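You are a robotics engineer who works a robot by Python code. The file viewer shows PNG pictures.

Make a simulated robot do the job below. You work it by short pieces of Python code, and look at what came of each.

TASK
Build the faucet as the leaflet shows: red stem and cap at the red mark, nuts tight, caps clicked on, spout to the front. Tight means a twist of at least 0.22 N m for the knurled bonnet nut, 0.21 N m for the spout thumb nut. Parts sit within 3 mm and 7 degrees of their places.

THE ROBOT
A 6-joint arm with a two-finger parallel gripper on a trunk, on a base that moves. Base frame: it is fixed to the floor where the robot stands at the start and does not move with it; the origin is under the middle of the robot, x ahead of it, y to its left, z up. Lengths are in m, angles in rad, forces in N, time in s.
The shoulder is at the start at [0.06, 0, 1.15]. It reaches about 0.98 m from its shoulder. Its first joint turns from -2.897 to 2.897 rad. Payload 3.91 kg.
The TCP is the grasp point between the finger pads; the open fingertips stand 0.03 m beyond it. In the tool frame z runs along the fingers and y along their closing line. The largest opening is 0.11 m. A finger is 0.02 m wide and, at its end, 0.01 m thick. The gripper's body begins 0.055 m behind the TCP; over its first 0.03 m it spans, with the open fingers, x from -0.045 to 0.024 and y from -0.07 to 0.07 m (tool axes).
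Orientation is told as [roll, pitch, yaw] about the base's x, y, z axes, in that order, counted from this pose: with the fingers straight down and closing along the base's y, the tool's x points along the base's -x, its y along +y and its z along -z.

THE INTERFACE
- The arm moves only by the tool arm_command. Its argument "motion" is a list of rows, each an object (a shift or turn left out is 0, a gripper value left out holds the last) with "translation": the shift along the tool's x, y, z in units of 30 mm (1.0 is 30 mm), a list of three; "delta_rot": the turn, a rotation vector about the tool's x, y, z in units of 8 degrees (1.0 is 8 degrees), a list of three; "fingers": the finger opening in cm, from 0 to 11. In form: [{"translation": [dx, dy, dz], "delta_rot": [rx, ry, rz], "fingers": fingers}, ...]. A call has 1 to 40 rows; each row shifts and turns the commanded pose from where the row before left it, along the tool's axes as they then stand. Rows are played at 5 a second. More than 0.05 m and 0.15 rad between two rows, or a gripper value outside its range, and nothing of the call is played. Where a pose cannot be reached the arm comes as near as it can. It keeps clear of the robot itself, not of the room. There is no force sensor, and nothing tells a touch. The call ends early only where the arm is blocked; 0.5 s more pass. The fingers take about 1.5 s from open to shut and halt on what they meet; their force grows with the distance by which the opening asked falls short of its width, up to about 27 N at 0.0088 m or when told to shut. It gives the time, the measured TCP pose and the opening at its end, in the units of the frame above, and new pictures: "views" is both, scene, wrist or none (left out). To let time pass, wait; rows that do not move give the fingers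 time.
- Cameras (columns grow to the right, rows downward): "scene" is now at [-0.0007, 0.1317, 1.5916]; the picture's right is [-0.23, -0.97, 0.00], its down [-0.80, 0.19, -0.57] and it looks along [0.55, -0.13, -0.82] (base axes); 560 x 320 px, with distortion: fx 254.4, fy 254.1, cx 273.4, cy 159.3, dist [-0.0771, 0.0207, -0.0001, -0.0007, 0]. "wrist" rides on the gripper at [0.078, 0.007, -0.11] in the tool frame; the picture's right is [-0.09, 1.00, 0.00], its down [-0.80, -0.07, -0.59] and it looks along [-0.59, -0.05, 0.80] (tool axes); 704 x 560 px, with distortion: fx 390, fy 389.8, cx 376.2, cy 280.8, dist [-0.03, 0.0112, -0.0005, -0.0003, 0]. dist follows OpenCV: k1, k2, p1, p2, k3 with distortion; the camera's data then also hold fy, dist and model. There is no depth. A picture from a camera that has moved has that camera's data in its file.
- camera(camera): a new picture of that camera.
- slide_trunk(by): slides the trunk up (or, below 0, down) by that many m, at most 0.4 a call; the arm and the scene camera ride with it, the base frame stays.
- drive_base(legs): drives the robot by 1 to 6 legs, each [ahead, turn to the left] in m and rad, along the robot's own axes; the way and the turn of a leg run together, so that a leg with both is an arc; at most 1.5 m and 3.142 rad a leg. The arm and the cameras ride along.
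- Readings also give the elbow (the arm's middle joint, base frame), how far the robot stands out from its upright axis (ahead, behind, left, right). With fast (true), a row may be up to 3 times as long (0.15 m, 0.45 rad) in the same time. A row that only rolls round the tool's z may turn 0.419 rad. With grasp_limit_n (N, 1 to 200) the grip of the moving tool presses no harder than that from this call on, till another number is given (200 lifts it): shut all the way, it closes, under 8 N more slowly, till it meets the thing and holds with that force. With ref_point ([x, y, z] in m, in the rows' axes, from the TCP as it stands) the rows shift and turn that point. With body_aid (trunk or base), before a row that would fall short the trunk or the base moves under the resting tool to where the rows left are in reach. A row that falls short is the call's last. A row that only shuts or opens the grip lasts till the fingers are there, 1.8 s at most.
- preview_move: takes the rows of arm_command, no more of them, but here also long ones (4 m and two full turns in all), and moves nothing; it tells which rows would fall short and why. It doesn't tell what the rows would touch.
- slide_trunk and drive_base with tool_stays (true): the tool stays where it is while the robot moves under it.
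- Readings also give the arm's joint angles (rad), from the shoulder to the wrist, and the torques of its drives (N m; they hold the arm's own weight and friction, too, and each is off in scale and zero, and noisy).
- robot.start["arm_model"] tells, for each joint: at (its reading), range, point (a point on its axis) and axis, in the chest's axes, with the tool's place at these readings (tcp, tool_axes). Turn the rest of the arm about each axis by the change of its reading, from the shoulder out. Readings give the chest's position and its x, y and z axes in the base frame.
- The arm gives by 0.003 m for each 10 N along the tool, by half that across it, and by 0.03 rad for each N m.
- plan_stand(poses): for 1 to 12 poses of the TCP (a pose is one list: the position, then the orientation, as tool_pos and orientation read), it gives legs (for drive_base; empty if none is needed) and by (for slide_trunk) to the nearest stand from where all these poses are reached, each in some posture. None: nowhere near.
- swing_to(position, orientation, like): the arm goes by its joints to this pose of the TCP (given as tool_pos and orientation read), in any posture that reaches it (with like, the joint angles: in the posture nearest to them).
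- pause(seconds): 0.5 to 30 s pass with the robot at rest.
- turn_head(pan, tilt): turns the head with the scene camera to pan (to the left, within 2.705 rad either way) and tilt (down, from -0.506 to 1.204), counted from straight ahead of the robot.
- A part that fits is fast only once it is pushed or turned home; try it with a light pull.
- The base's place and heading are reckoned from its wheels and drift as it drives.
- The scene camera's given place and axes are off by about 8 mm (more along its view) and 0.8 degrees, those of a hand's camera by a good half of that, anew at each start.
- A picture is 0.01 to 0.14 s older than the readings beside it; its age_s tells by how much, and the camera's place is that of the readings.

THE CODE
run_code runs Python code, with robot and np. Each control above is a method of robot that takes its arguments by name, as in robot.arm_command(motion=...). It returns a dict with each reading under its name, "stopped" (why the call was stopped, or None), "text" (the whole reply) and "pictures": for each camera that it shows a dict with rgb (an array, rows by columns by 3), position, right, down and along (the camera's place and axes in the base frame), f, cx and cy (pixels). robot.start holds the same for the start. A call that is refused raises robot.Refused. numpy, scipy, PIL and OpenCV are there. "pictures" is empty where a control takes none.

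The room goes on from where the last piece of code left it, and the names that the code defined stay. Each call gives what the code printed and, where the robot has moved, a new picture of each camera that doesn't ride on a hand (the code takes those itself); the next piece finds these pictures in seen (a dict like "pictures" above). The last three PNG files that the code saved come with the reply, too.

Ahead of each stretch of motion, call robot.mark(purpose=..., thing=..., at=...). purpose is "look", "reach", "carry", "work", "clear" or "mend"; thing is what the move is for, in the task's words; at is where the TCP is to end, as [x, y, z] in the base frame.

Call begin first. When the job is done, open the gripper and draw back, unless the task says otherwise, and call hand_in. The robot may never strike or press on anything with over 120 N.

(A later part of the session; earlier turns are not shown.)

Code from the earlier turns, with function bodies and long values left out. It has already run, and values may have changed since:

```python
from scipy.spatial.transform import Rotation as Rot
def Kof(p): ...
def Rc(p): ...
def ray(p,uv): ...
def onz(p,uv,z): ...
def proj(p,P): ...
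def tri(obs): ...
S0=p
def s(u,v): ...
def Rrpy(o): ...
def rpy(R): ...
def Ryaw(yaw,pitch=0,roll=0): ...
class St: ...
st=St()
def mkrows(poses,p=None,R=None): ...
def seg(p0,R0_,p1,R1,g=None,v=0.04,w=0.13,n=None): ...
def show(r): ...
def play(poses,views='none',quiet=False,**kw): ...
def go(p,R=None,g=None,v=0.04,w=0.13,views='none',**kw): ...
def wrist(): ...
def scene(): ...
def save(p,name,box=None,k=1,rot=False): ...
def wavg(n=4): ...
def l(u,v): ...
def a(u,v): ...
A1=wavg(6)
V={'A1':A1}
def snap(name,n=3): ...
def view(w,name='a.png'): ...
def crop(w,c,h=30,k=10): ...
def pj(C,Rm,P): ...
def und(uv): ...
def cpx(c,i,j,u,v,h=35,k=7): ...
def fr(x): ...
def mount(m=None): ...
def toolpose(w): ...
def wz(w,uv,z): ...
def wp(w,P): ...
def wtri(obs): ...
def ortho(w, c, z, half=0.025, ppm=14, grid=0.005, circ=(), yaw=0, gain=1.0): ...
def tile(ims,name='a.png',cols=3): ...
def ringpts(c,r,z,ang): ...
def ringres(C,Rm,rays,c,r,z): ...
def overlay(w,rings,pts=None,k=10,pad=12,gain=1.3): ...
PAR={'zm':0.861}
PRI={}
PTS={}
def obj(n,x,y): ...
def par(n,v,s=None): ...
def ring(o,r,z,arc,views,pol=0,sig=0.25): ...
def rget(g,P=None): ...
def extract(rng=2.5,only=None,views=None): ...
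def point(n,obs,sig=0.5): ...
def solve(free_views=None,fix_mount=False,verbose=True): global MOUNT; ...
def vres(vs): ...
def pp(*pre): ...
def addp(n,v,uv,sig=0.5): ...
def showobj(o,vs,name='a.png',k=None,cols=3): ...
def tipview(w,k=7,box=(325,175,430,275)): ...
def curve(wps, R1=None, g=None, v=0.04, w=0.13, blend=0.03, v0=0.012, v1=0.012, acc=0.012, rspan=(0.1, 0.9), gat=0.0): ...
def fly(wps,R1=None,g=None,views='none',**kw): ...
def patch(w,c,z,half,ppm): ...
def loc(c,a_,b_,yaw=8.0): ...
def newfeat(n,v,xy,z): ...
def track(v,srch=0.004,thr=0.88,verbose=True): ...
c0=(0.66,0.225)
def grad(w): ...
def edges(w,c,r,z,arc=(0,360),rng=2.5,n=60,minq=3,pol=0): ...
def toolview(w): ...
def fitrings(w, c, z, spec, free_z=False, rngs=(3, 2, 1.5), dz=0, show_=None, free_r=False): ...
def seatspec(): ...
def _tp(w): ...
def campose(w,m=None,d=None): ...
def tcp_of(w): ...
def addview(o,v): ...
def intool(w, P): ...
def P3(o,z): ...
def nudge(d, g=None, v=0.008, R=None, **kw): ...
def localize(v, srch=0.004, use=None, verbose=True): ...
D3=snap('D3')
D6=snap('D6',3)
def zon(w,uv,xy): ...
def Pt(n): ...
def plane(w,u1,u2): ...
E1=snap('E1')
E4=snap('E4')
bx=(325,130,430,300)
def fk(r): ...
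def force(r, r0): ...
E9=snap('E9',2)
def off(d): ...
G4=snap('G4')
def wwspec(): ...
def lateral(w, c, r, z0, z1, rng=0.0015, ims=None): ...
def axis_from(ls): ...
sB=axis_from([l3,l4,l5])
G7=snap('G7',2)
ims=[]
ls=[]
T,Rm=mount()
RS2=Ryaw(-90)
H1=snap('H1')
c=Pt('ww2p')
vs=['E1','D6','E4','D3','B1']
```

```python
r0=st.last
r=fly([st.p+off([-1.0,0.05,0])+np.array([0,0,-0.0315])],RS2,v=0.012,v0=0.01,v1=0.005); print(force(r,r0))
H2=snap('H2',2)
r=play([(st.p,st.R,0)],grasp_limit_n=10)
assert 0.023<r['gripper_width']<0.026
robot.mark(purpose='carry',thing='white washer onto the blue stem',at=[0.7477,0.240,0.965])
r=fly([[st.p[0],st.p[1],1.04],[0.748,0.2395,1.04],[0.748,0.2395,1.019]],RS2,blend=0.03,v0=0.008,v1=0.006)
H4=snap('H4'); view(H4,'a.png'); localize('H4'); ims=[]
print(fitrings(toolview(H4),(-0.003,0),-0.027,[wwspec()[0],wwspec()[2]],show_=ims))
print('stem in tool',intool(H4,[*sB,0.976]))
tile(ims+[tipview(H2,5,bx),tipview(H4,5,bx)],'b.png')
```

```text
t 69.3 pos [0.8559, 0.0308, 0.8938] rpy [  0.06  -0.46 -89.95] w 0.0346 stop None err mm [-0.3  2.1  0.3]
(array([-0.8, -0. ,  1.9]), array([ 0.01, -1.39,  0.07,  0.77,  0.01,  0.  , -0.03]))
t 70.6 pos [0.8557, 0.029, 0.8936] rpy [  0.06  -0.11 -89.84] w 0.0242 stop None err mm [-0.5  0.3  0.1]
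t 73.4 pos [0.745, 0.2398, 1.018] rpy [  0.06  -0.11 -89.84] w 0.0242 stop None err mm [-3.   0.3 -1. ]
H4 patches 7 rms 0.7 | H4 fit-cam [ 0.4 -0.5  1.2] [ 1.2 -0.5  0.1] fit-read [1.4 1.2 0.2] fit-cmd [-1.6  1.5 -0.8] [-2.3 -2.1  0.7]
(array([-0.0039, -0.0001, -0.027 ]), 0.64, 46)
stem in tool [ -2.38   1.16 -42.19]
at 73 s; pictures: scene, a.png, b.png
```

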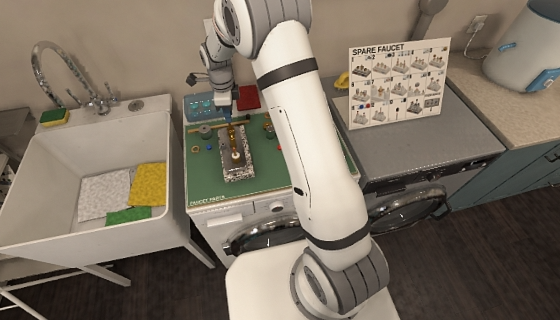

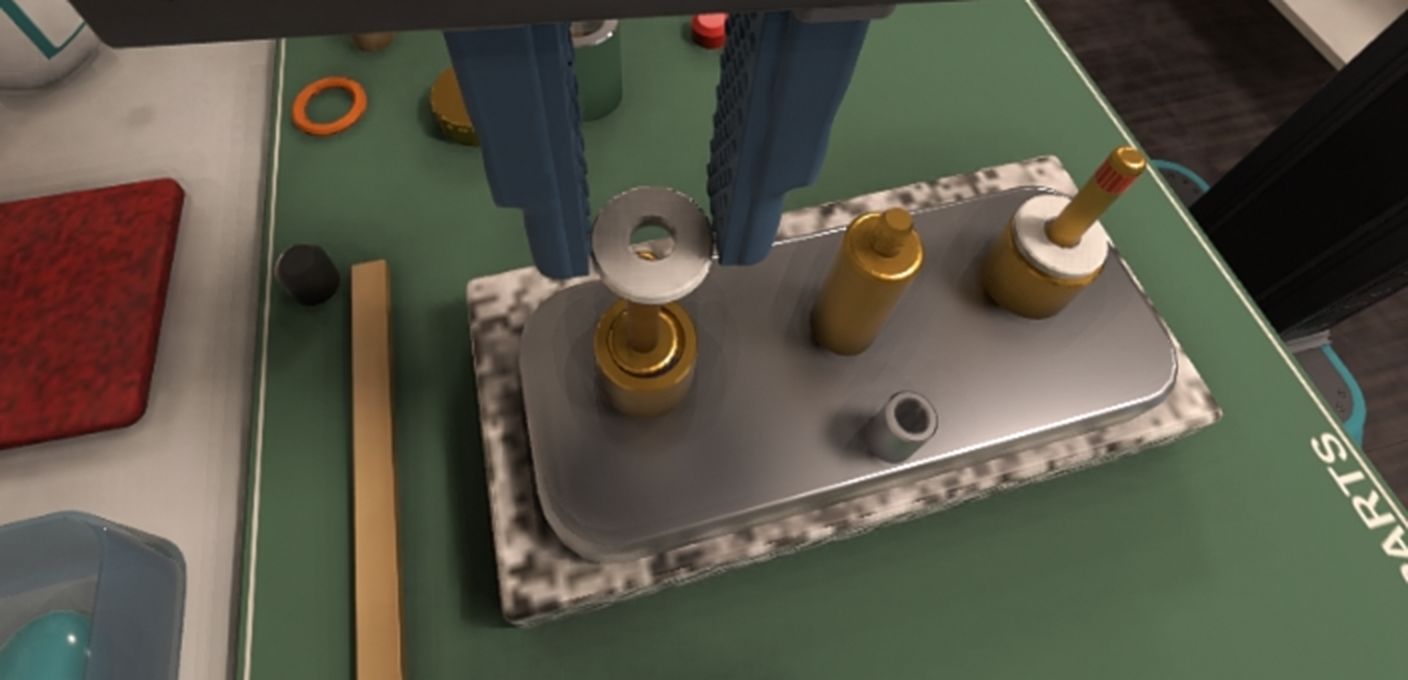

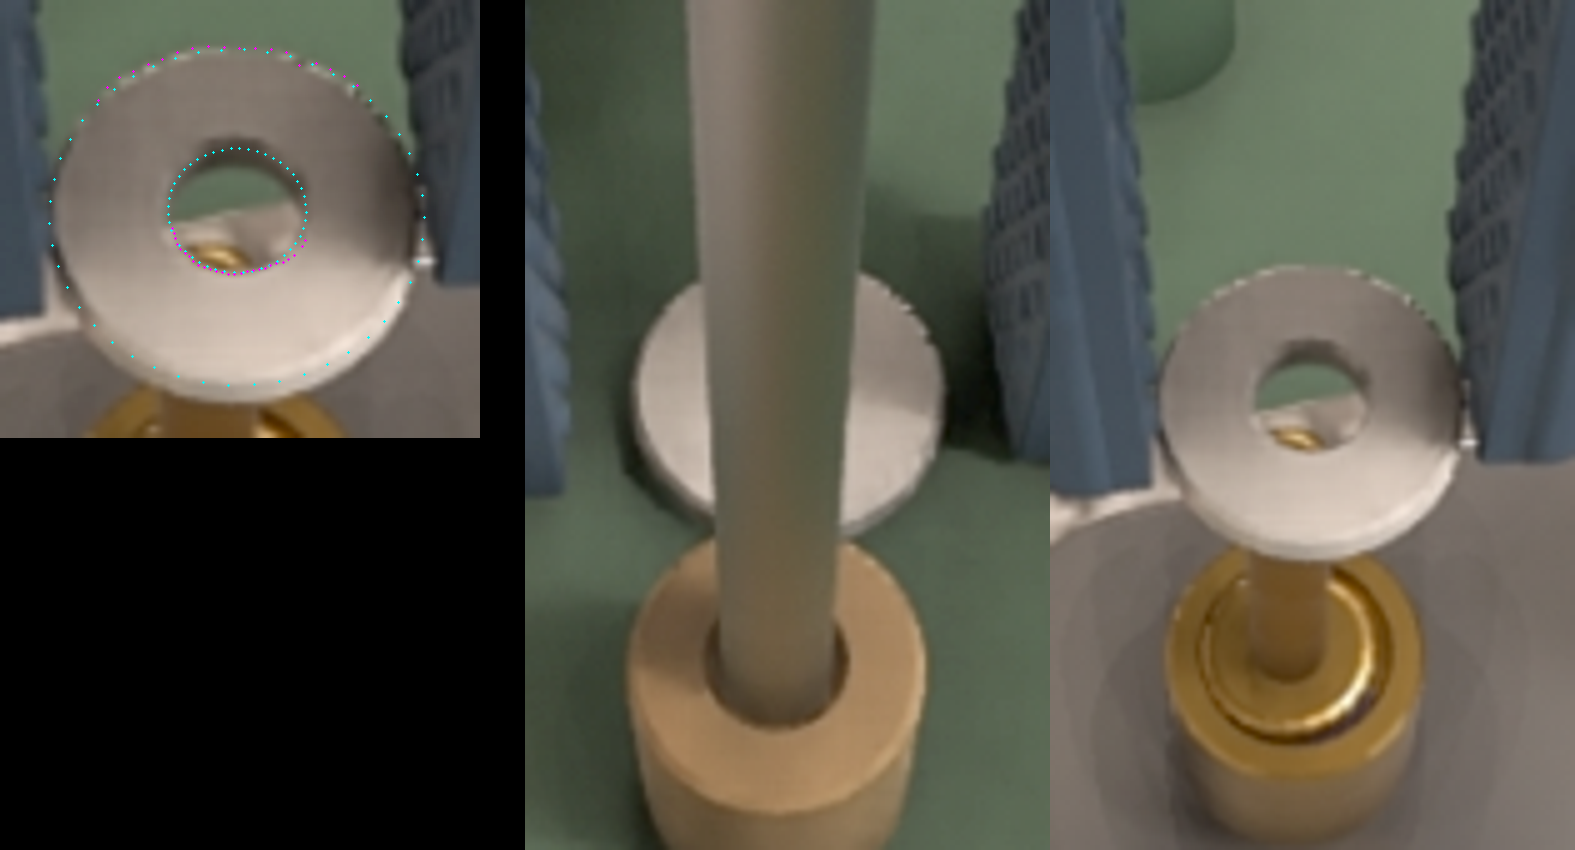

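```python
addp('sock','H4',a(910,415),0.8); addp('stud','H4',a(896,220),0.7); addp('oring','H4',a(329,105),0.7)
ring('vB','v.r','zv',(95,150),['H4','E9'],-2,0.35); ring('vB','v.r','zv',(210,265),['H4','E9'],-2,0.35)
for i,b_ in enumerate([0.045,0.03,0.015,0,-0.015,-0.028]): newfeat('m%d'%i,'H4',loc(c0,0.1365,b_+0.002),0.8915); PRI['m%d.Z'%i]=(0.8915,0.002)
for v in ('D6','E4','D3','G4','C6'): track(v)
extract(2.5,views=['H4','E9']); solve(); pp('v','zv','sock','stud','zm','m0','m3'); vres(['H4'])
cR=P3('vR','zv'); cB=P3('vB','zv')
ls=[lateral(E9,cB,0.004,0.955,0.970),lateral(G4,cB,0.004,0.955,0.970),lateral(H4,cB,0.004,0.950,0.958)]; print([np.round(l_[2:],5) for l_ in ls]); sB=axis_from(ls); print(sB,(sB-cB[:2])*1e3)
d=intool(H4,[*sB,0.976]); print(d)
r=nudge([d[0]+3.9,d[1]+0.1,d[2]+31.3],v=0.006)
H5=snap('H5',2); localize('H5'); print('stem in tool',intool(H5,[*sB,0.976]))
tile([tipview(H5,8,(335,155,420,260))],'a.png')
```

```text
D6 tracked 12
E4 tracked 10
D3 tracked 7
G4 tracked 16
C6 tracked 7
chi2 884.2 n 2928 mount [ -0.9827   1.268   -1.0915  -2.7859 -10.5946  -6.3143] +- [0.22 0.14 0.33 0.86 0.77 0.7 ] F [0.7981 9.1108]
zm 862.10±0.41, sock.X 682.72±0.22, sock.Y 267.16±0.20, sock.Z 930.53±0.45, vR.x 628.84±0.17, vR.y 224.72±0.14, zv 932.42±0.33, v.r 13.40±0.04, v.ri 9.61±0.04, vB.x 747.51±0.18, vB.y 243.08±0.14, stud.X 688.57±0.22, stud.Y 233.99±0.19, stud.Z 970.60±0.50, m0.X 788.66±0.25, m0.Y 290.49±0.20, m0.Z 891.13±0.53, m3.X 794.85±0.26, m3.Y 246.01±0.18, m3.Z 891.24±0.49
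H4 fit-cam [ 0.6 -0.5  1.1] [ 0.7  0.7 -0.1] fit-read [1.6 1.1 0.1] fit-cmd [-1.4  1.4 -0.9] [-2.9 -0.8  0.5]
[array([0.0039, 0.0004]), array([0.004 , 0.0004]), array([0.0045, 0.0001])]
[0.7477 0.2435] [0.1572 0.3745]
[ -2.66   1.03 -42.12]
t 74.2 pos [0.7478, 0.2392, 1.008] rpy [  0.06  -0.11 -89.84] w 0.0242 stop None err mm [-1.3  0.9 -0.2]
H5 patches 11 rms 0.5 | H5 fit-cam [-0.3  0.7  0.1] [ 0.3  0.7 -0.7] fit-read [ 0.1  0.6 -0.1] fit-cmd [-1.2  1.5 -0.3] [-1.4 -2.2  0.9]
stem in tool [ -3.73  -0.35 -31.86]
at 74 s; pictures: scene, a.png
```

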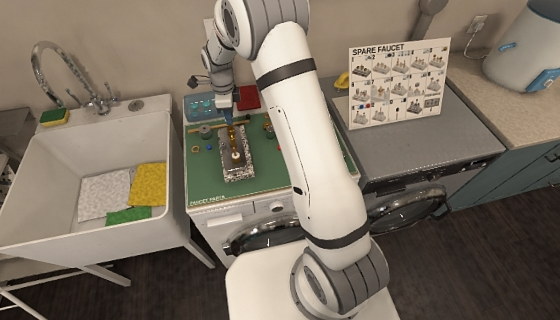

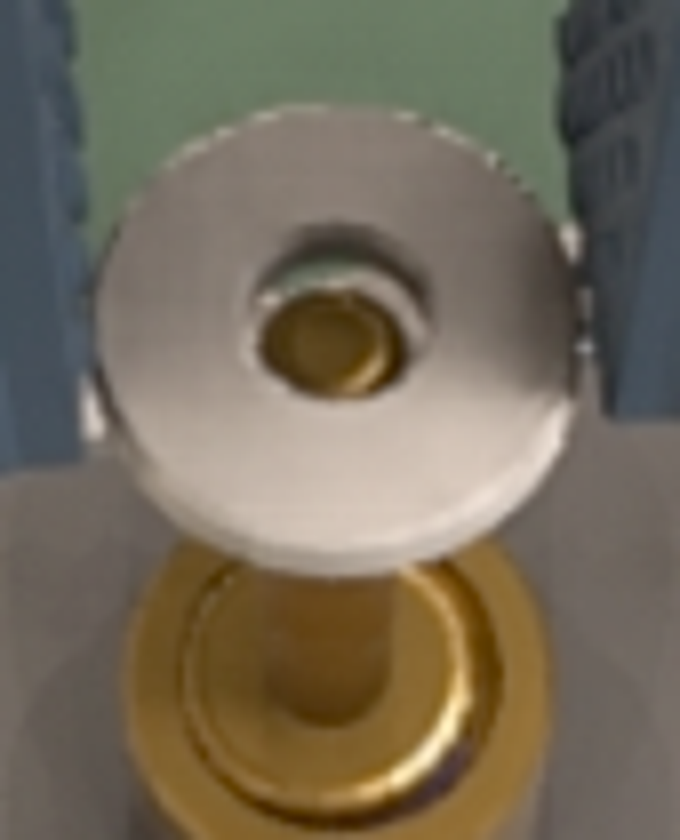

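```python
r0=st.last
p2=st.p+off([0.1,0.1,0])+np.array([0,0,-0.009]); p3=p2+np.array([0,0,-0.0335])
r=play(seg(st.p,st.R,p2,st.R,n=3)+seg(p2,st.R,p3,st.R,n=4)); print(force(r,r0))
H6=snap('H6',2); localize('H6'); print(tcp_of(H6)[0],'stem in tool',intool(H6,[*sB,0.9345]))
tile([tipview(H6,7,(335,155,420,290))],'a.png')
```

```text
t 75.9 pos [0.747, 0.2384, 0.967] rpy [  0.     0.   -89.84] w 0.0242 stop None err mm [-2.2  0.2  1.3]
(array([ 0.6, -0.3, -1.8]), array([-0.01,  0.65,  0.05,  1.  , -0.2 , -0.22,  0.11]))
H6 patches 8 rms 0.76 | H6 fit-cam [-0.5 -0.7  0.4] [ 0.2 -0.4 -0.7] fit-read [ 1.4  0.9 -1.1] fit-cmd [-0.9  1.2  0.2] [ 0.3 -0.6  1.4]
[0.7484 0.2393 0.9659] stem in tool [ -4.11  -0.71 -31.41]
at 76 s; pictures: scene, a.png
```

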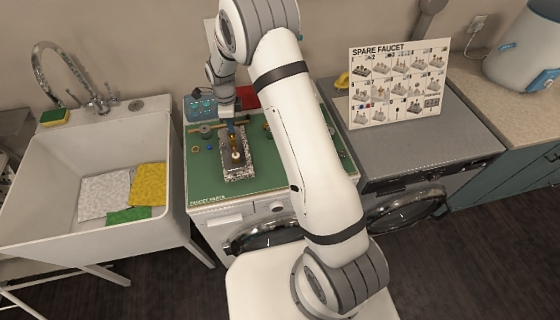

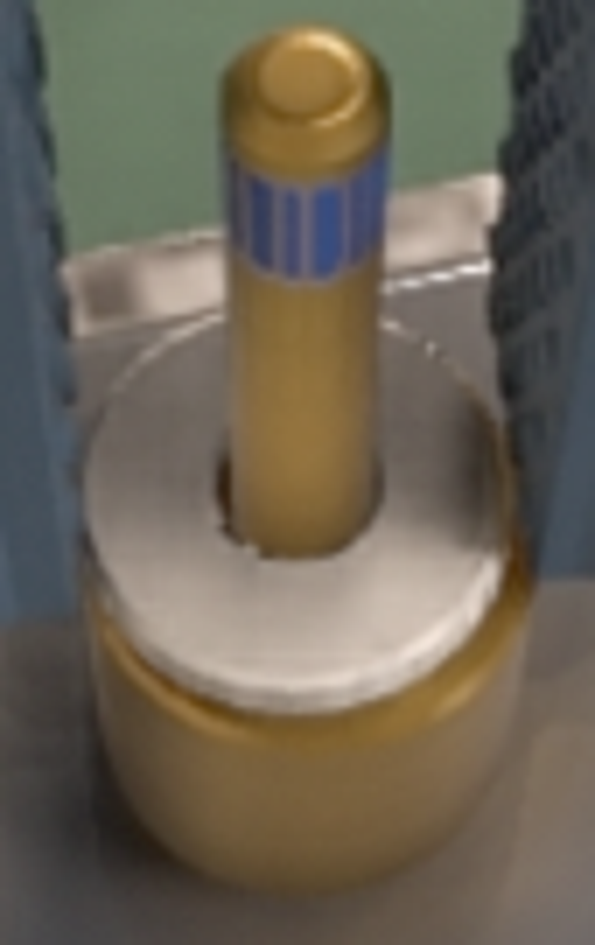

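```python
robot.mark(purpose='clear',thing='white washer on the blue stem',at=[0.748,0.24,1.03])
r=play([(st.p,st.R,3.4)])
H7=snap('H7',2); localize('H7')
c=Pt('nut2'); RN=Ryaw(-12)
robot.mark(purpose='reach',thing='knurled bonnet nut',at=[c[0],c[1],0.8945])
r=fly([[st.p[0],st.p[1],1.04],[c[0]+0.0008,c[1]-0.001,1.03],[c[0]+0.0008,c[1]-0.001,0.93]],RN,g=4.6,gat=0.25,blend=0.028,v1=0.008,rspan=(0.15,0.8),w=0.14)
I1=snap('I1'); view(I1,'a.png'); localize('I1')
tile([tipview(H7,5,bx),overlay(I1,[(c,0.0175,c[2]),(c,0.0047,c[2]),(c,0.0175,0.862)],k=8,pad=10)],'b.png')
```

```text
t 76.5 pos [0.7489, 0.2389, 0.9647] rpy [  0.06   0.   -89.84] w 0.0343 stop None err mm [-0.3  0.7 -1. ]
H7 patches 8 rms 0.57 | H7 fit-cam [-0.9 -0.4 -0.7] [0.6 0.6 0.4] fit-read [-0.3  0.4 -0.5] fit-cmd [-0.6  1.1 -1.5] [-0.  -1.8  0.7]
t 80.0 pos [0.8074, 0.1096, 0.9295] rpy [  0.11  -0.29 -11.92] w 0.0465 stop None err mm [-2.   0.9 -0.5]
I1 patches 4 rms 0.78 | I1 fit-cam [-0.7 -0.6 -0.3] [ 0.4  1.2 -0.5] fit-read [ 0.3 -1.   0.1] fit-cmd [-1.7 -0.1 -0.4] [-0.1 -5.9  0. ]
at 80 s; pictures: scene, a.png, b.png
```

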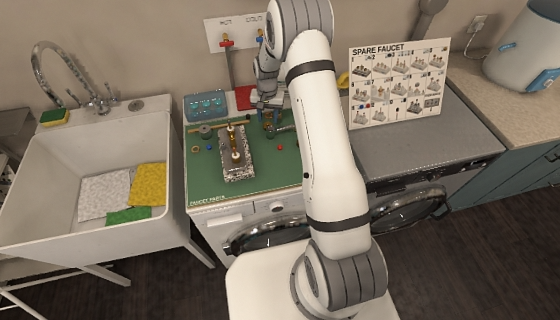

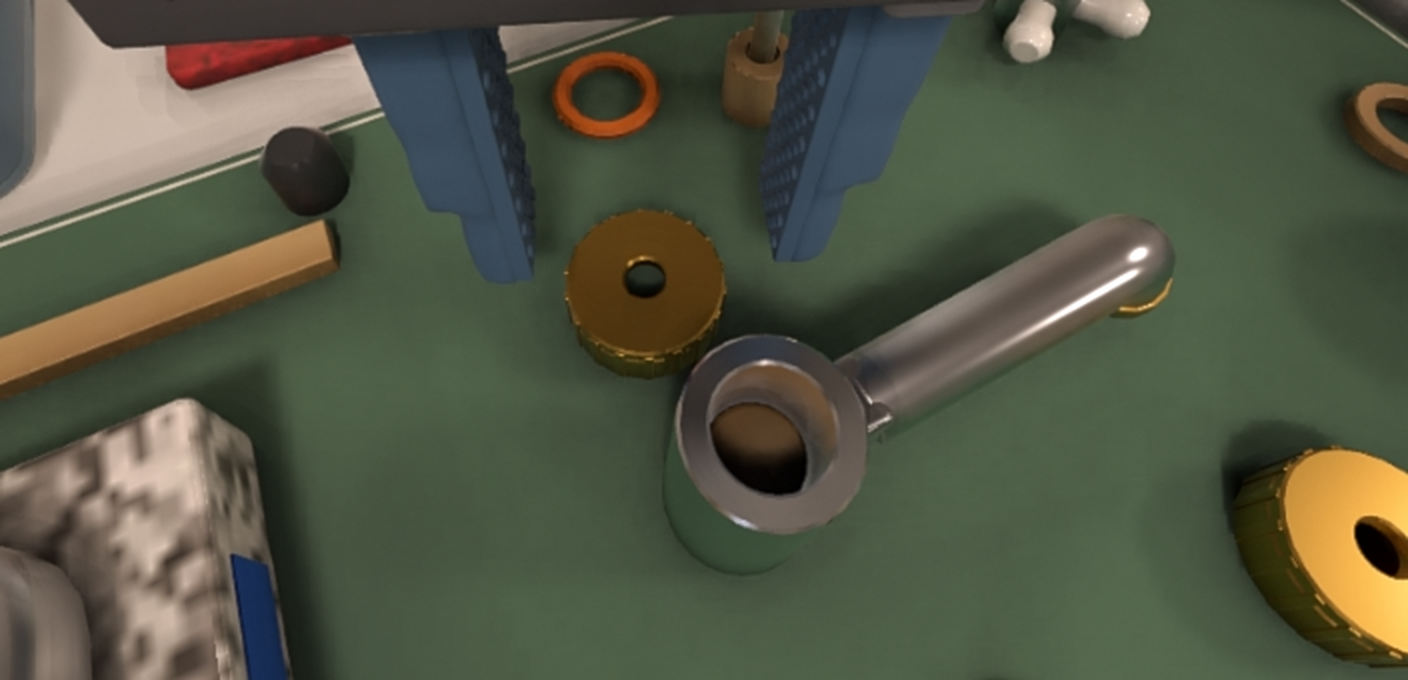

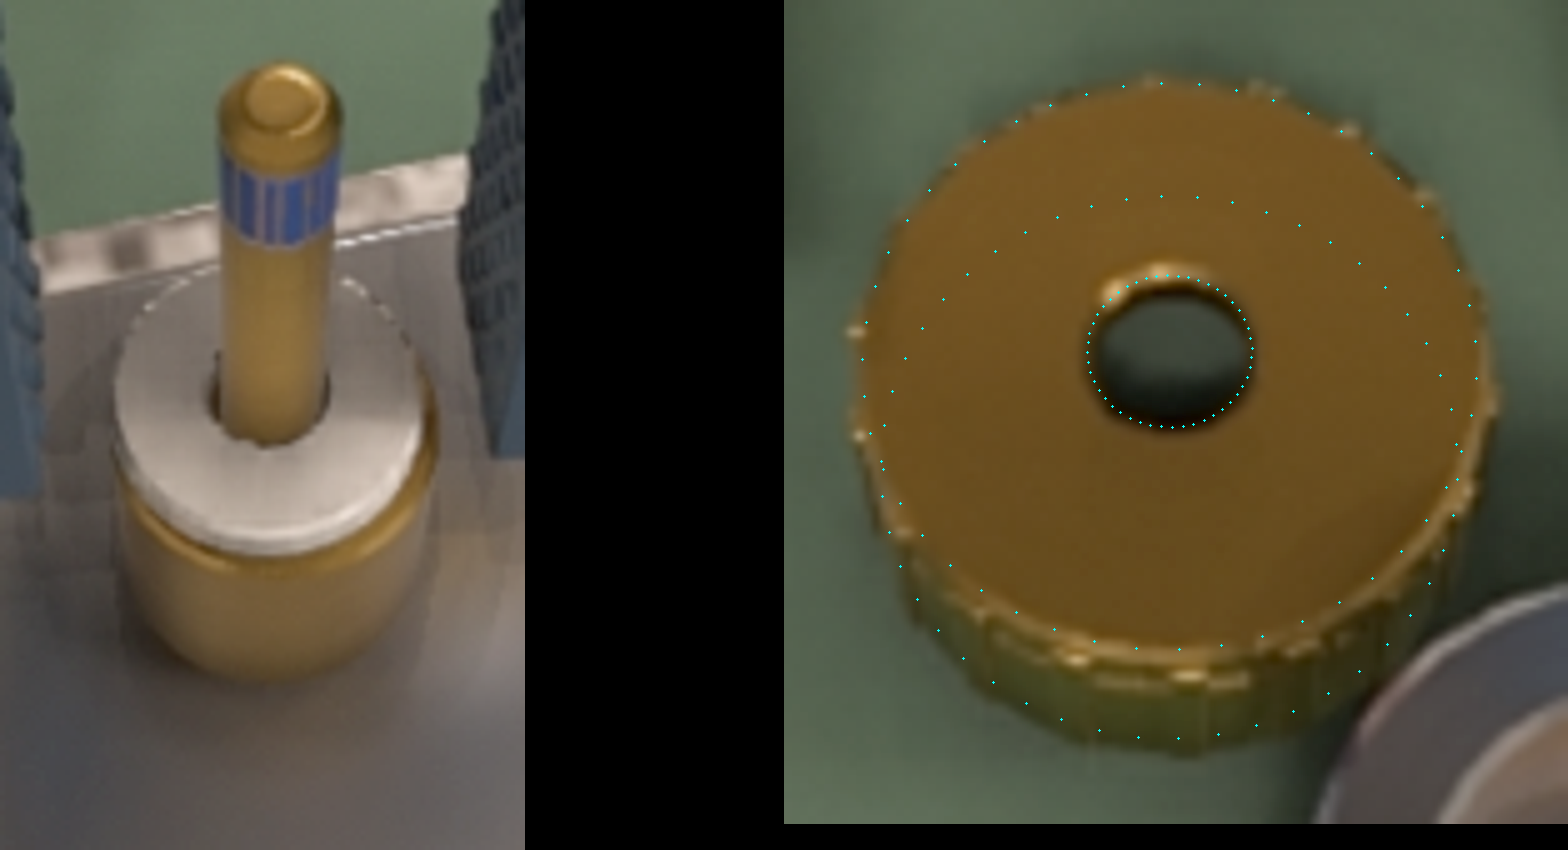

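```python
def pt2obj(n,o=None):
    c=Pt(n); del PTS[n]
    for k in 'XYZ': del PAR[n+'.'+k]
    obj(o or n,c[0],c[1]); return c
c=pt2obj('nut2'); c=pt2obj('nut1'); par('zn',0.877); par('nut.r',0.0178); par('nut.ri',0.0048)
v2=['I1','D6','D3','E4','G4']; v1=['B1','B2','B3','C1','C2','C6','F4','H1']
ring('nut2','nut.r','zn',(100,260),v2,-2,0.5); ring('nut2','nut.ri','zn',(-70,70),v2,1,0.35)
ring('nut1','nut.r','zn',(100,260),['B1','C1','C2','C6','F4'],-2,0.5); ring('nut1','nut.ri','zn',(-70,70),v1+['D1','I1'],1,0.35)
addp('oring','I1',a(606,94),0.7); addp('rodh','I1',a(765,50),1.0)
point('hub',[('I1',a(771,432)),('D6',a(1113,489)),('D3',a(1191,295)),('E4',a(1143,320)),('C6',a(964,141)),('A1',a(656,187))],1.0)
point('knob',[('I1',a(293,147)),('H4',a(297,259)),('E4',a(812,86))],1.0)
extract(3,only=['nut1','nut2']); solve(); extract(2,only=['nut1','nut2']); solve(); pp('nut','zn','zm','hub','knob','oring'); vres(['I1'])
print('nut',intool(I1,P3('nut2','zn')),'hub',intool(I1,Pt('hub')),'rod',intool(I1,Pt('rodtop')))
showobj('nut2',['I1','D6','D3'])
```

```text
chi2 1012.4 n 3543 mount [ -1.0954   1.2587  -1.1233  -2.069  -10.6871  -6.2437] +- [0.2  0.13 0.31 0.74 0.68 0.66] F [0.7933 9.1081]
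chi2 1007.5 n 3543 mount [ -1.0952   1.2614  -1.1206  -2.0796 -10.7027  -6.2444] +- [0.2  0.13 0.31 0.74 0.68 0.66] F [0.7928 9.1079]
zm 862.16±0.36, oring.X 872.59±0.62, oring.Y 102.08±0.44, oring.Z 863.41±0.86, nut2.x 808.12±0.19, nut2.y 109.83±0.16, nut1.x 714.15±0.21, nut1.y -8.18±0.19, zn 876.67±0.33, nut.r 17.71±0.06, nut.ri 4.89±0.05, hub.X 761.74±0.37, hub.Y 101.91±0.46, hub.Z 907.27±0.94, knob.X 865.47±0.72, knob.Y 184.29±0.40, knob.Z 879.92±0.98
I1 fit-cam [-0.7 -0.5 -0.6] [ 1.1  1.3 -0.5] fit-read [ 0.3 -0.9 -0.2] fit-cmd [-1.7 -0.  -0.7] [ 0.6 -5.8  0. ]
nut [ -0.15   1.09 -52.59] hub [-43.7  -16.23 -21.71] rod [ 60.89 -35.74  35.84]
at 80 s; pictures: a.png
```

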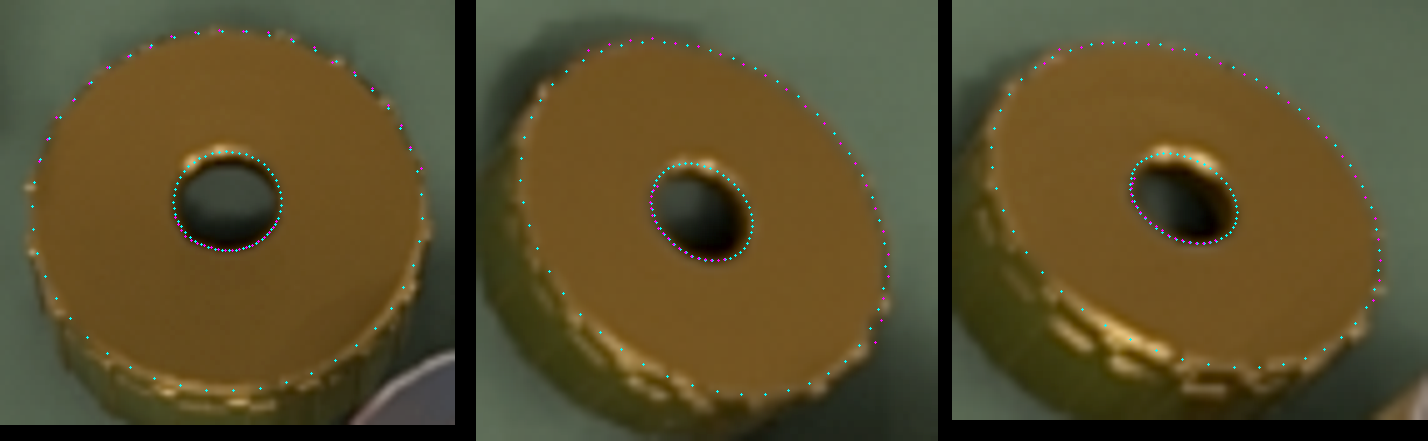

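```python
r=fly([st.p+off([-0.1,1.0,0])+np.array([0,0,-0.0355])],RN,v=0.015,v0=0.01,v1=0.006)
I2=snap('I2',2)
r=play([(st.p,st.R,0)],grasp_limit_n=16)
I3=snap('I3',2)
assert 0.033<r['gripper_width']<0.038
def nutspec(): return [(PAR['nut.r'],0,(125,235),0),(PAR['nut.ri'],0,(-70,70),1)]
print(fitrings(toolview(I2),(0,0),-0.017,[(PAR['nut.r'],0,(100,260),-2),nutspec()[1]],True),fitrings(toolview(I3),(0,0),-0.017,nutspec()))
ps=curve([[st.p[0],st.p[1],1.035],[0.7488,0.2425,1.04],[0.7488,0.2425,1.019]],np.array([0,0,np.radians(192)]),blend=0.03,v0=0.008,v1=0.006,rspan=(0.3,0.93),w=0.28)
print(len(ps),robot.preview_move(motion=mkrows(ps))['text'], r['joint angles'])
```

```text
t 80.9 pos [0.8088, 0.1098, 0.8943] rpy [  0.11  -0.29 -12.03] w 0.0465 stop None err mm [-0.7  0.1 -0.2]
t 81.8 pos [0.8085, 0.1099, 0.8941] rpy [  0.11  -0.29 -12.03] w 0.0354 stop None err mm [-1.   0.2 -0.4]
(array([-0.0012, -0.0004, -0.0165]), 0.3, 60) (array([ 0.0001,  0.    , -0.017 ]), 0.42, 50)
17 every row is in reach [-0.021, 0.902, 0.0, 1.581, -0.002, 0.653, 0.372]
at 82 s; pictures: scene
```

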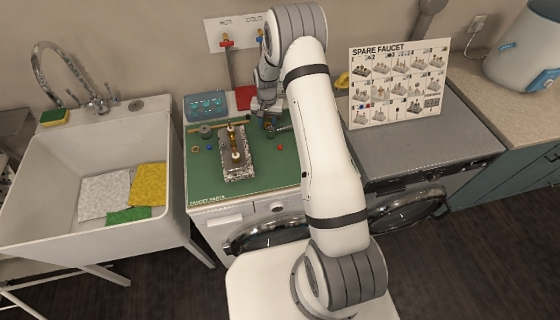

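```python
robot.mark(purpose='carry',thing='knurled bonnet nut onto the blue valve',at=[0.7475,0.243,0.96])
r=play(ps,fast=True); print(r['text'])
I4=snap('I4'); view(I4,'a.png'); localize('I4'); ims=[]
print(fitrings(toolview(I4),(0,0),-0.017,nutspec(),show_=ims))
print('stem in tool',intool(I4,[*sB,0.976]),'valve',intool(I4,cB))
tile(ims+[tipview(I4,5,(315,130,440,300))],'b.png')
```

```text
t 85.8 pos [0.7489, 0.2434, 1.0186] rpy [  0.17   0.29 179.91] w 0.0353 stop None err mm [ 0.1  0.9 -0.4]
clock: 85.8
tool_pos: [0.7489, 0.2434, 1.0186]
orientation: [0.003, 0.005, 3.14]
gripper_width: 0.0353
joint angles: [-0.272, 0.654, 0.0, 1.655, -0.009, 0.827, -2.723]
joint torques: [0.44, -21.74, 0.7, -7.74, -0.26, -0.14, 0.12]
elbow: [0.4727, 0.1242, 1.4421]
joints allow a turn about the tool's z of: [5.76, -0.175]
trunk travel left (down, up): [-0.575, 0.035]
robot x, y, heading: [0.1619, 0.008, 0.135]
stands out: [0.714, 0.26, 0.263, 0.263]
chest position: [0.1632, 0.0066, 1.1499]
chest axes: [[0.9902, 0.1397, -0.0001], [-0.1397, 0.9902, -0.0001], [0.0001, 0.0001, 1.0]]
head pan, tilt: [-0.237, 0.963]
I4 patches 11 rms 0.74 | I4 fit-cam [-0.5  0.3  0.3] [ 1.6  0.6 -0.6] fit-read [-0.2 -0.4 -1.4] fit-cmd [-0.1  0.5 -1.8] [-4.4 -5.  -1.2]
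(array([-0.0002,  0.0003, -0.017 ]), 0.69, 29)
stem in tool [  1.19  -0.64 -41.17] valve [  1.57  -0.45 -84.75]
at 86 s; pictures: scene, a.png, b.png
```

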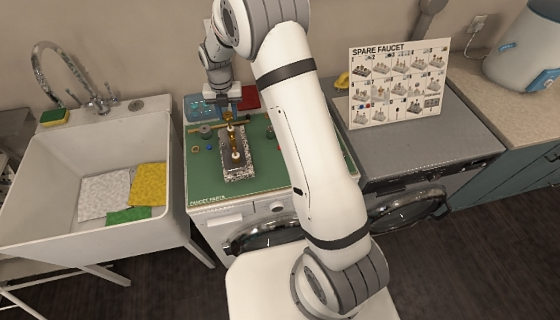

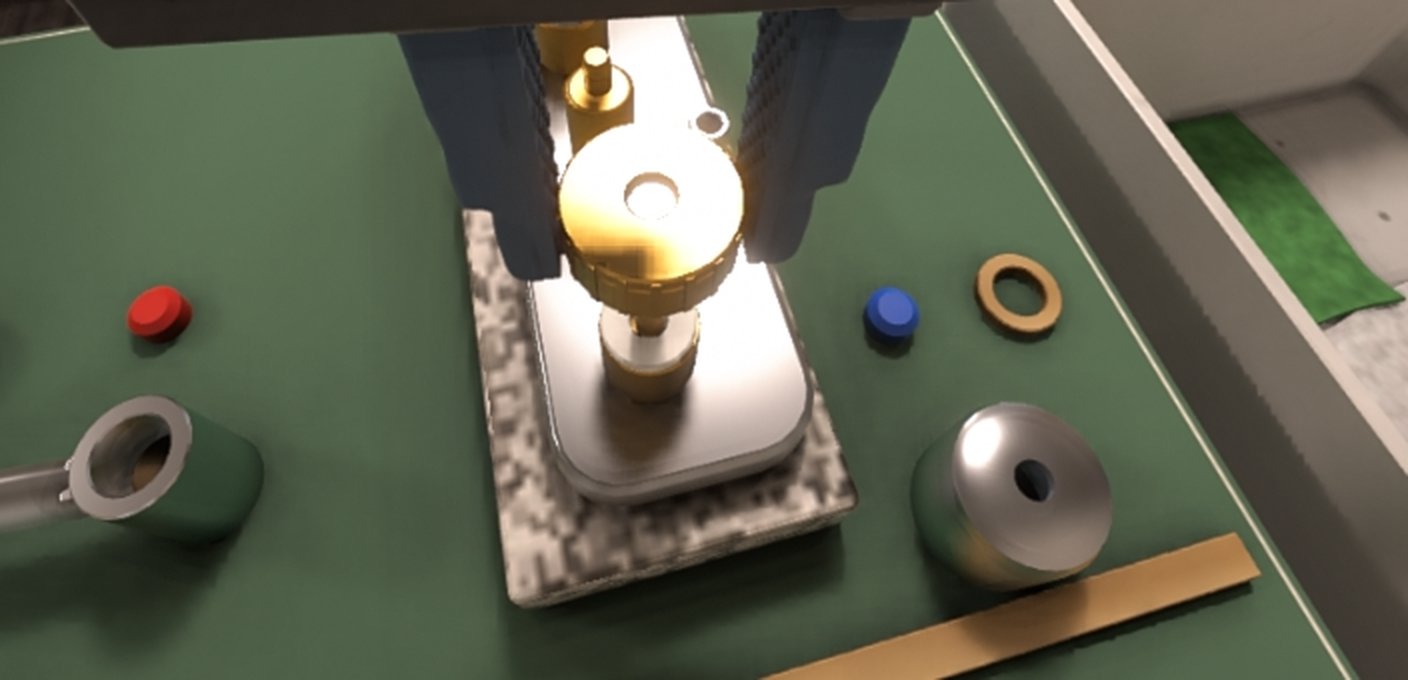

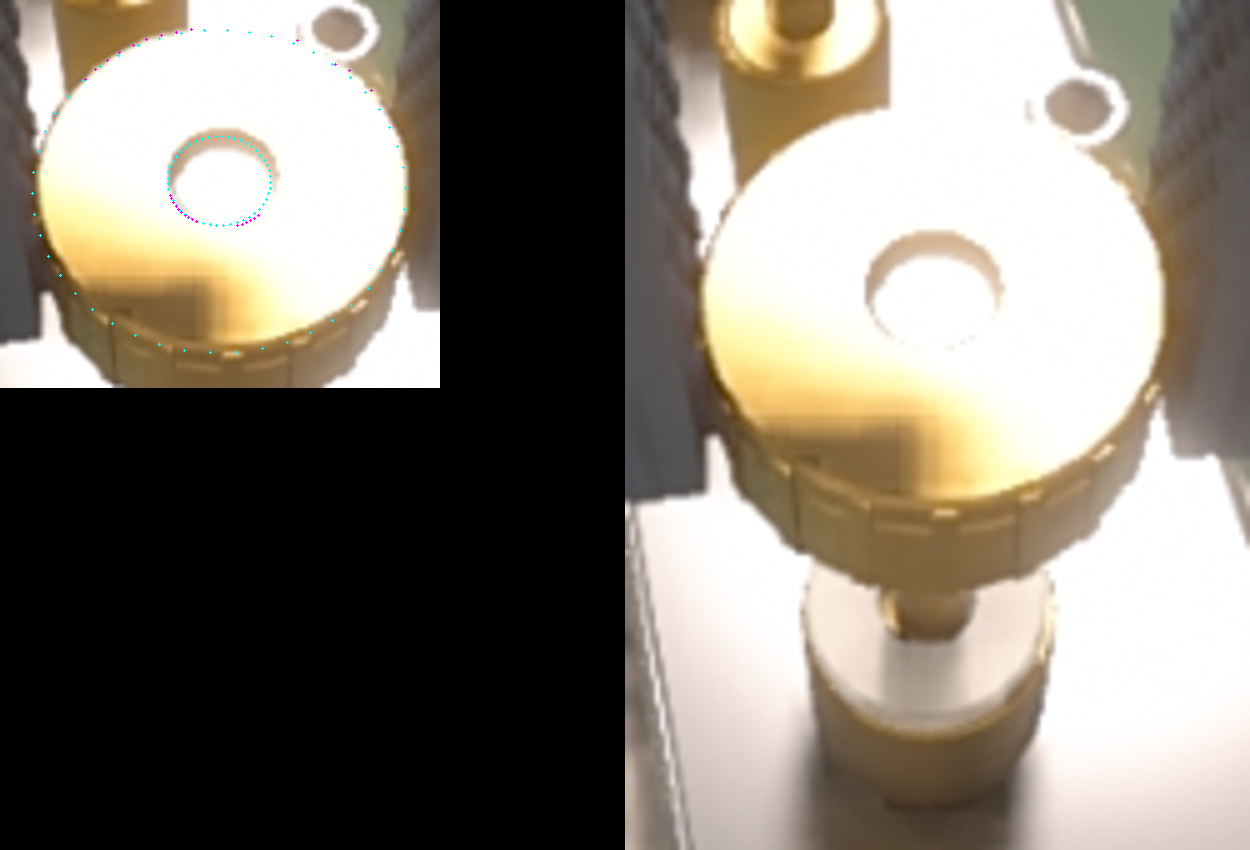

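```python
addp('capB','I4',a(894,309),0.7); addp('slv2','I4',a(1034,481),0.7); addp('hub','I4',a(131,458),1.0); addp('stud','I4',a(595,57),0.7); addp('sock','I4',a(709,122),0.8); addp('capR','I4',a(153,312),0.7)
solve(); pp('v','zv','slv2','stud','sock','hub','cap'); vres(['I4'])
cR=P3('vR','zv'); cB=P3('vB','zv')
print(fitrings(toolview(I3),(0,0),-0.017,nutspec()))
d=intool(I4,cB); d1=intool(I4,[*sB,0.976]); print(d,d1)
r0=st.last
p1=st.p+off([(d[0]+d1[0])/2,(d[1]+d1[1])/2,0])+np.array([0,0,-0.012]); p2=p1+np.array([0,0,-0.036])
r=play(seg(st.p,st.R,p1,st.R,n=2)+seg(p1,st.R,p2,st.R,n=5)); print(force(r,r0))
I5=snap('I5',2); localize('I5'); print(tcp_of(I5)[0],'valve',intool(I5,cB))
tile([tipview(I5,6,(315,130,440,300))],'a.png')
```

```text
chi2 1034.0 n 3589 mount [ -1.1295   1.2448  -1.0738  -2.0725 -10.6347  -6.1546] +- [0.2  0.12 0.31 0.72 0.66 0.66] F [0.7809 9.0964]
capR.X 704.03±0.23, capR.Y 72.85±0.20, capR.Z 870.27±0.38, capB.X 725.86±0.25, capB.Y 330.42±0.22, capB.Z 871.72±0.45, sock.X 682.76±0.20, sock.Y 267.18±0.19, sock.Z 930.55±0.42, vR.x 628.89±0.15, vR.y 224.71±0.13, zv 932.44±0.31, v.r 13.40±0.04, v.ri 9.60±0.04, vB.x 747.50±0.15, vB.y 243.06±0.13, stud.X 688.52±0.20, stud.Y 233.95±0.18, stud.Z 971.00±0.45, slv2.X 789.24±0.33, slv2.Y 345.19±0.38, slv2.Z 900.94±0.69, hub.X 762.17±0.33, hub.Y 101.38±0.43, hub.Z 906.22±0.85
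I4 fit-cam [-0.5  0.4  0.3] [ 1.2  0.7 -1. ] fit-read [-0.2 -0.3 -1.5] fit-cmd [-0.1  0.6 -1.9] [-4.8 -4.9 -1.7]
(array([ 0.0001,  0.    , -0.017 ]), 0.42, 50)
[  1.62  -0.41 -84.67] [  1.24  -0.59 -41.11]
t 87.5 pos [0.7456, 0.2442, 0.9697] rpy [  0.17   0.29 179.91] w 0.0353 stop None err mm [-1.8  1.2 -1.3]
(array([-0.7,  0.2,  0.5]), array([-0.17, -0.44,  0.01,  0.66,  0.09,  0.  , -0.02]))
I5 patches 9 rms 1.0 | I5 fit-cam [-0.6  0.9 -0. ] [ 1.5  0.6 -0.1] fit-read [ 1.5 -0.2 -0.7] fit-cmd [-0.3  1.  -2. ] [-4.8 -5.4 -1.6]
[0.7471 0.244  0.969 ] valve [ -0.19   0.75 -36.57]
at 88 s; pictures: scene, a.png
```

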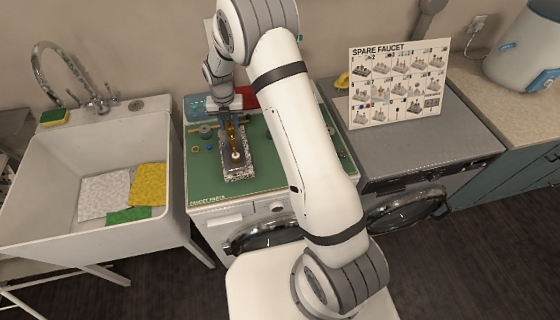

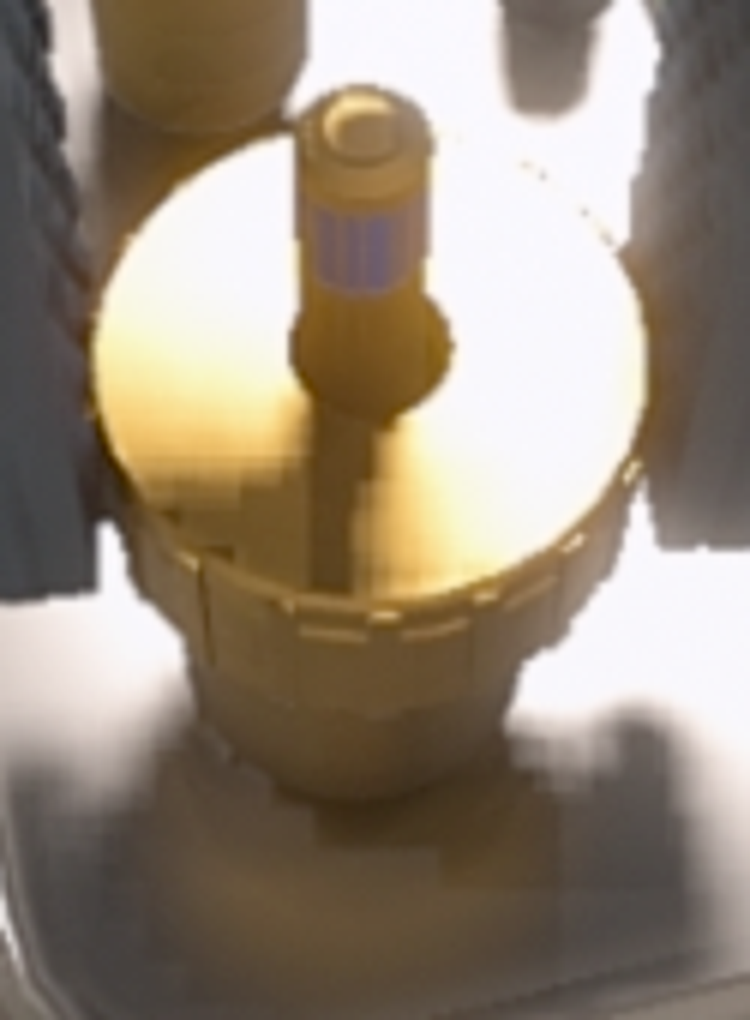

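```python
r0=st.last
r=nudge([-0.1,0.6,-7.5],v=0.003); F=force(r,r0); print(F)
for i in range(3):
    if F[0][2]<-3: break
    r=nudge([0,0,-2.5],v=0.003); F=force(r,r0); print(F)
I6=snap('I6',2); localize('I6'); print(tcp_of(I6)[0],'valve',intool(I6,cB))
tile([tipview(I6,6,(315,130,440,300))],'a.png')
```

```text
t 88.4 pos [0.7467, 0.2439, 0.9641] rpy [  0.06   0.29 179.91] w 0.0354 stop None err mm [-0.8  1.5  0.6]
(array([ 0.8, -0.4, -1.2]), array([ 0.18,  0.83,  0.04, -0.49, -0.18, -0.02,  0.04]))
t 88.7 pos [0.7467, 0.2439, 0.9641] rpy [  0.17   0.4  179.97] w 0.0353 stop None err mm [-0.8  1.5  3.1]
(array([ 1.9,  0.6, -8.4]), array([ 0.03,  4.66,  0.09,  0.96, -0.08, -0.31,  0.02]))
I6 patches 9 rms 1.22 | I6 fit-cam [-0.3  0.9  0.2] [ 0.3 -0.2  0.4] fit-read [ 0.6 -0.9 -1.2] fit-cmd [-0.1  0.6  1.9] [-4.1 -6.2 -1.8]
[0.7473 0.243  0.9629] valve [  0.01  -0.21 -30.5 ]
at 89 s; pictures: scene, a.png
```

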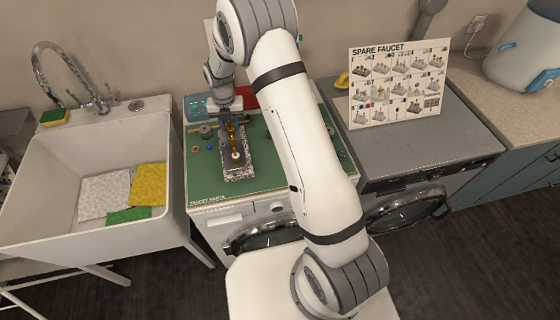

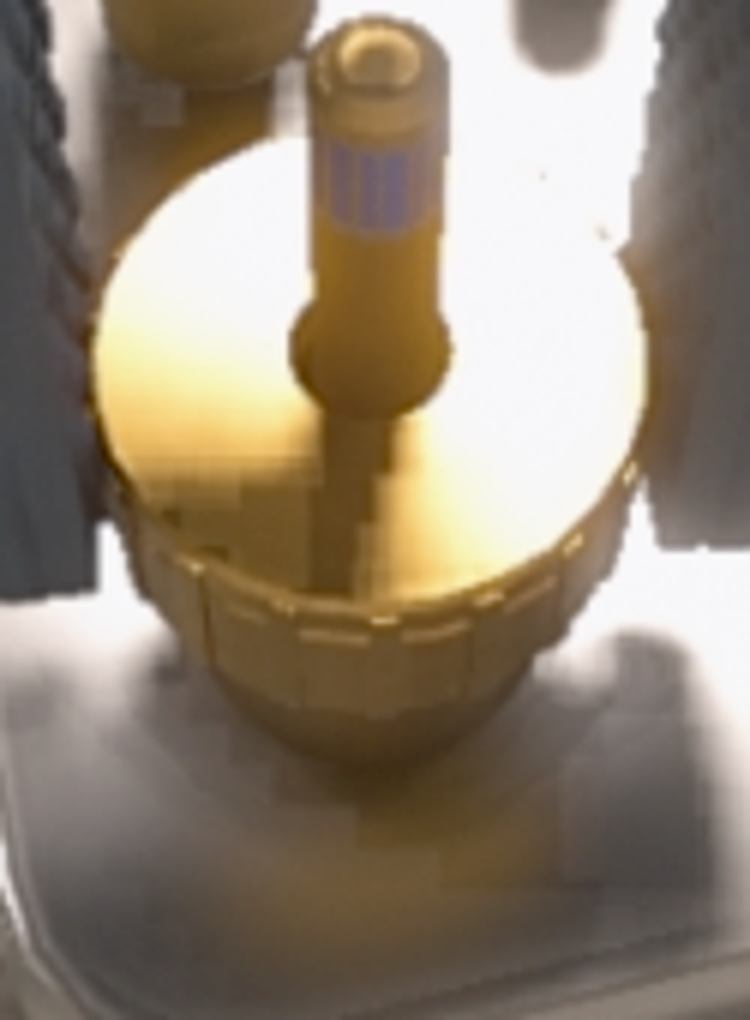

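```python
def turn(deg,dz=0,step=17,g=None,**kw):
    # turn about the upright axis through the TCP; deg<0 is clockwise seen from above
    n=int(np.ceil(abs(deg)/step)); ps=[(st.p+np.array([0,0,dz*i/n/1e3]),Rot.from_rotvec([0,0,np.radians(deg)*i/n]).as_matrix()@st.R,g) for i in range(1,n+1)]
    return play(ps,fast=(step>8.5),**kw)
rfree=r0
robot.mark(purpose='work',thing='knurled bonnet nut on the blue valve',at=[0.7475,0.243,0.958])
r=turn(-120,-0.3); print(force(r,rfree),r['joint torques'],r['joint angles'])
I7=snap('I7',2); localize('I7'); print(tcp_of(I7)[0],'valve',intool(I7,cB))
tile([tipview(I7,6,(315,130,440,320))],'a.png')
```

```text
t 90.7 pos [0.7463, 0.2431, 0.962] rpy [-0.52  0.06 60.33] w 0.0353 stop None err mm [-1.2  0.7  1.3]
(array([-1.2, -1.5, -5.2]), array([ 0.74,  3.39,  0.05,  2.03, -0.01,  0.4 ,  0.04])) [1.01, -18.79, 0.76, -5.05, -0.18, 0.26, 0.14] [-0.272, 0.742, 0.0, 1.674, -0.01, 0.721, -0.634]
I7 patches 9 rms 0.68 | I7 fit-cam [0.2 1.8 0.6] [-0.4 -1.6  1.6] fit-read [1.1 0.2 0.3] fit-cmd [-0.1  0.9  1.6] [-4.  -6.9  7.1]
[0.7474 0.2433 0.9623] valve [ -0.11   0.05 -29.88]
at 91 s; pictures: scene, a.png
```

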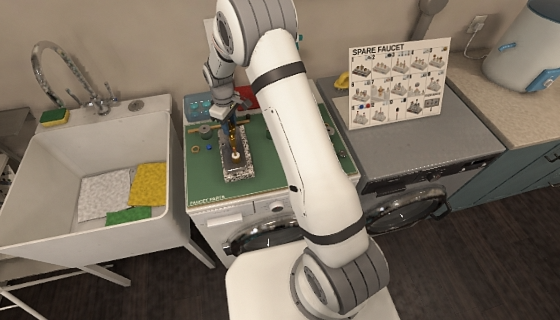

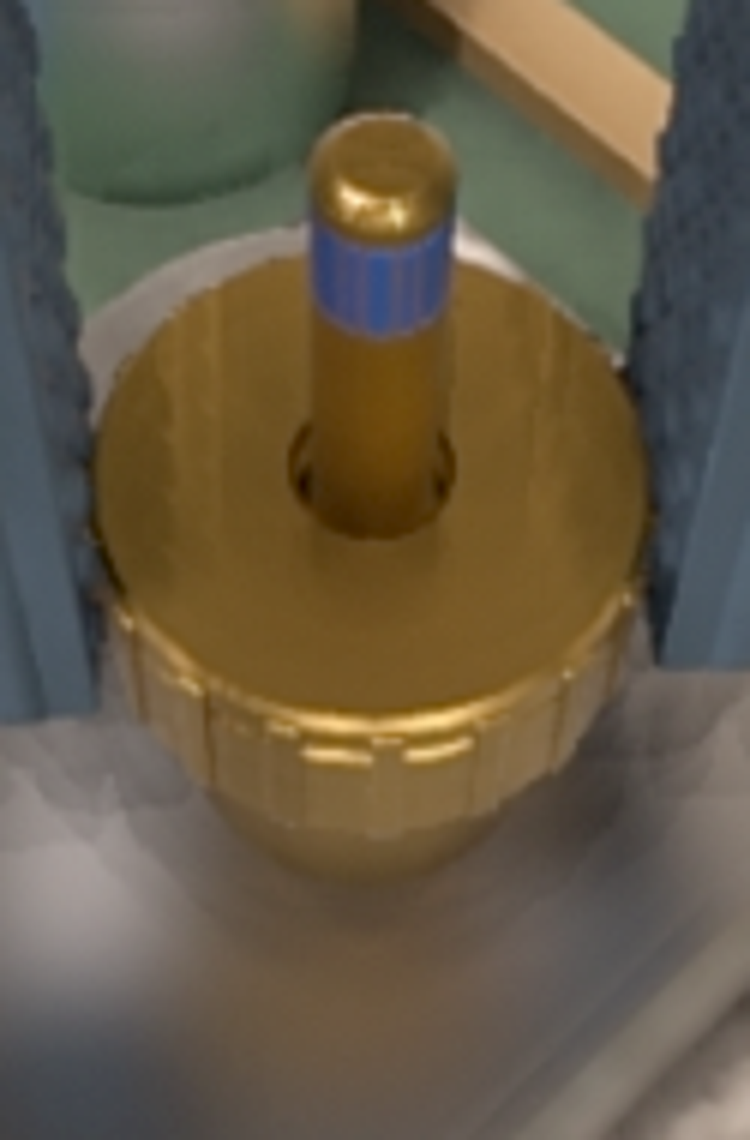

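```python
def rep(r,name,c):
    w=snap(name,2); localize(name,verbose=False); p,Rt=tcp_of(w)
    print(name,'F',force(r,rfree)[0],'tau7',r['joint torques'][6],'q7',r['joint angles'][6],'tcp',p,'yaw lag mrad',(Rot.from_matrix(Rt@st.R.T).as_rotvec()*1e3).round(1),'axis',intool(w,c))
    return w
r=turn(-120,-0.6); I8=rep(r,'I8',cB)
if r['joint torques'][6]<0.28:
    r=turn(-82,-0.4); I9=rep(r,'I9',cB)
tile([tipview(V[v],4,(315,130,440,320)) for v in ('I7','I8','I9') if v in V],'a.png')
```

```text
t 92.9 pos [0.7478, 0.2426, 0.9616] rpy [  0.23  -0.52 -59.87] w 0.0352 stop None err mm [0.3 0.2 1.5]
I8 F [-0.5  3.5 -4.9] tau7 0.1 q7 1.466 tcp [0.7472 0.2434 0.9619] yaw lag mrad [-4.9 -8.3  2.2] axis [  0.16  -0.05 -29.46]
t 94.2 pos [0.7475, 0.2427, 0.9611] rpy [   0.29    0.06 -141.92] w 0.0349 stop None err mm [0.  0.3 1.4]
I9 F [ 1.2  0.1 -4.8] tau7 0.14 q7 2.89 tcp [0.7477 0.2431 0.9608] yaw lag mrad [-3.8 -3.7  4.9] axis [  0.19  -0.18 -28.31]
at 94 s; pictures: scene, a.png
```

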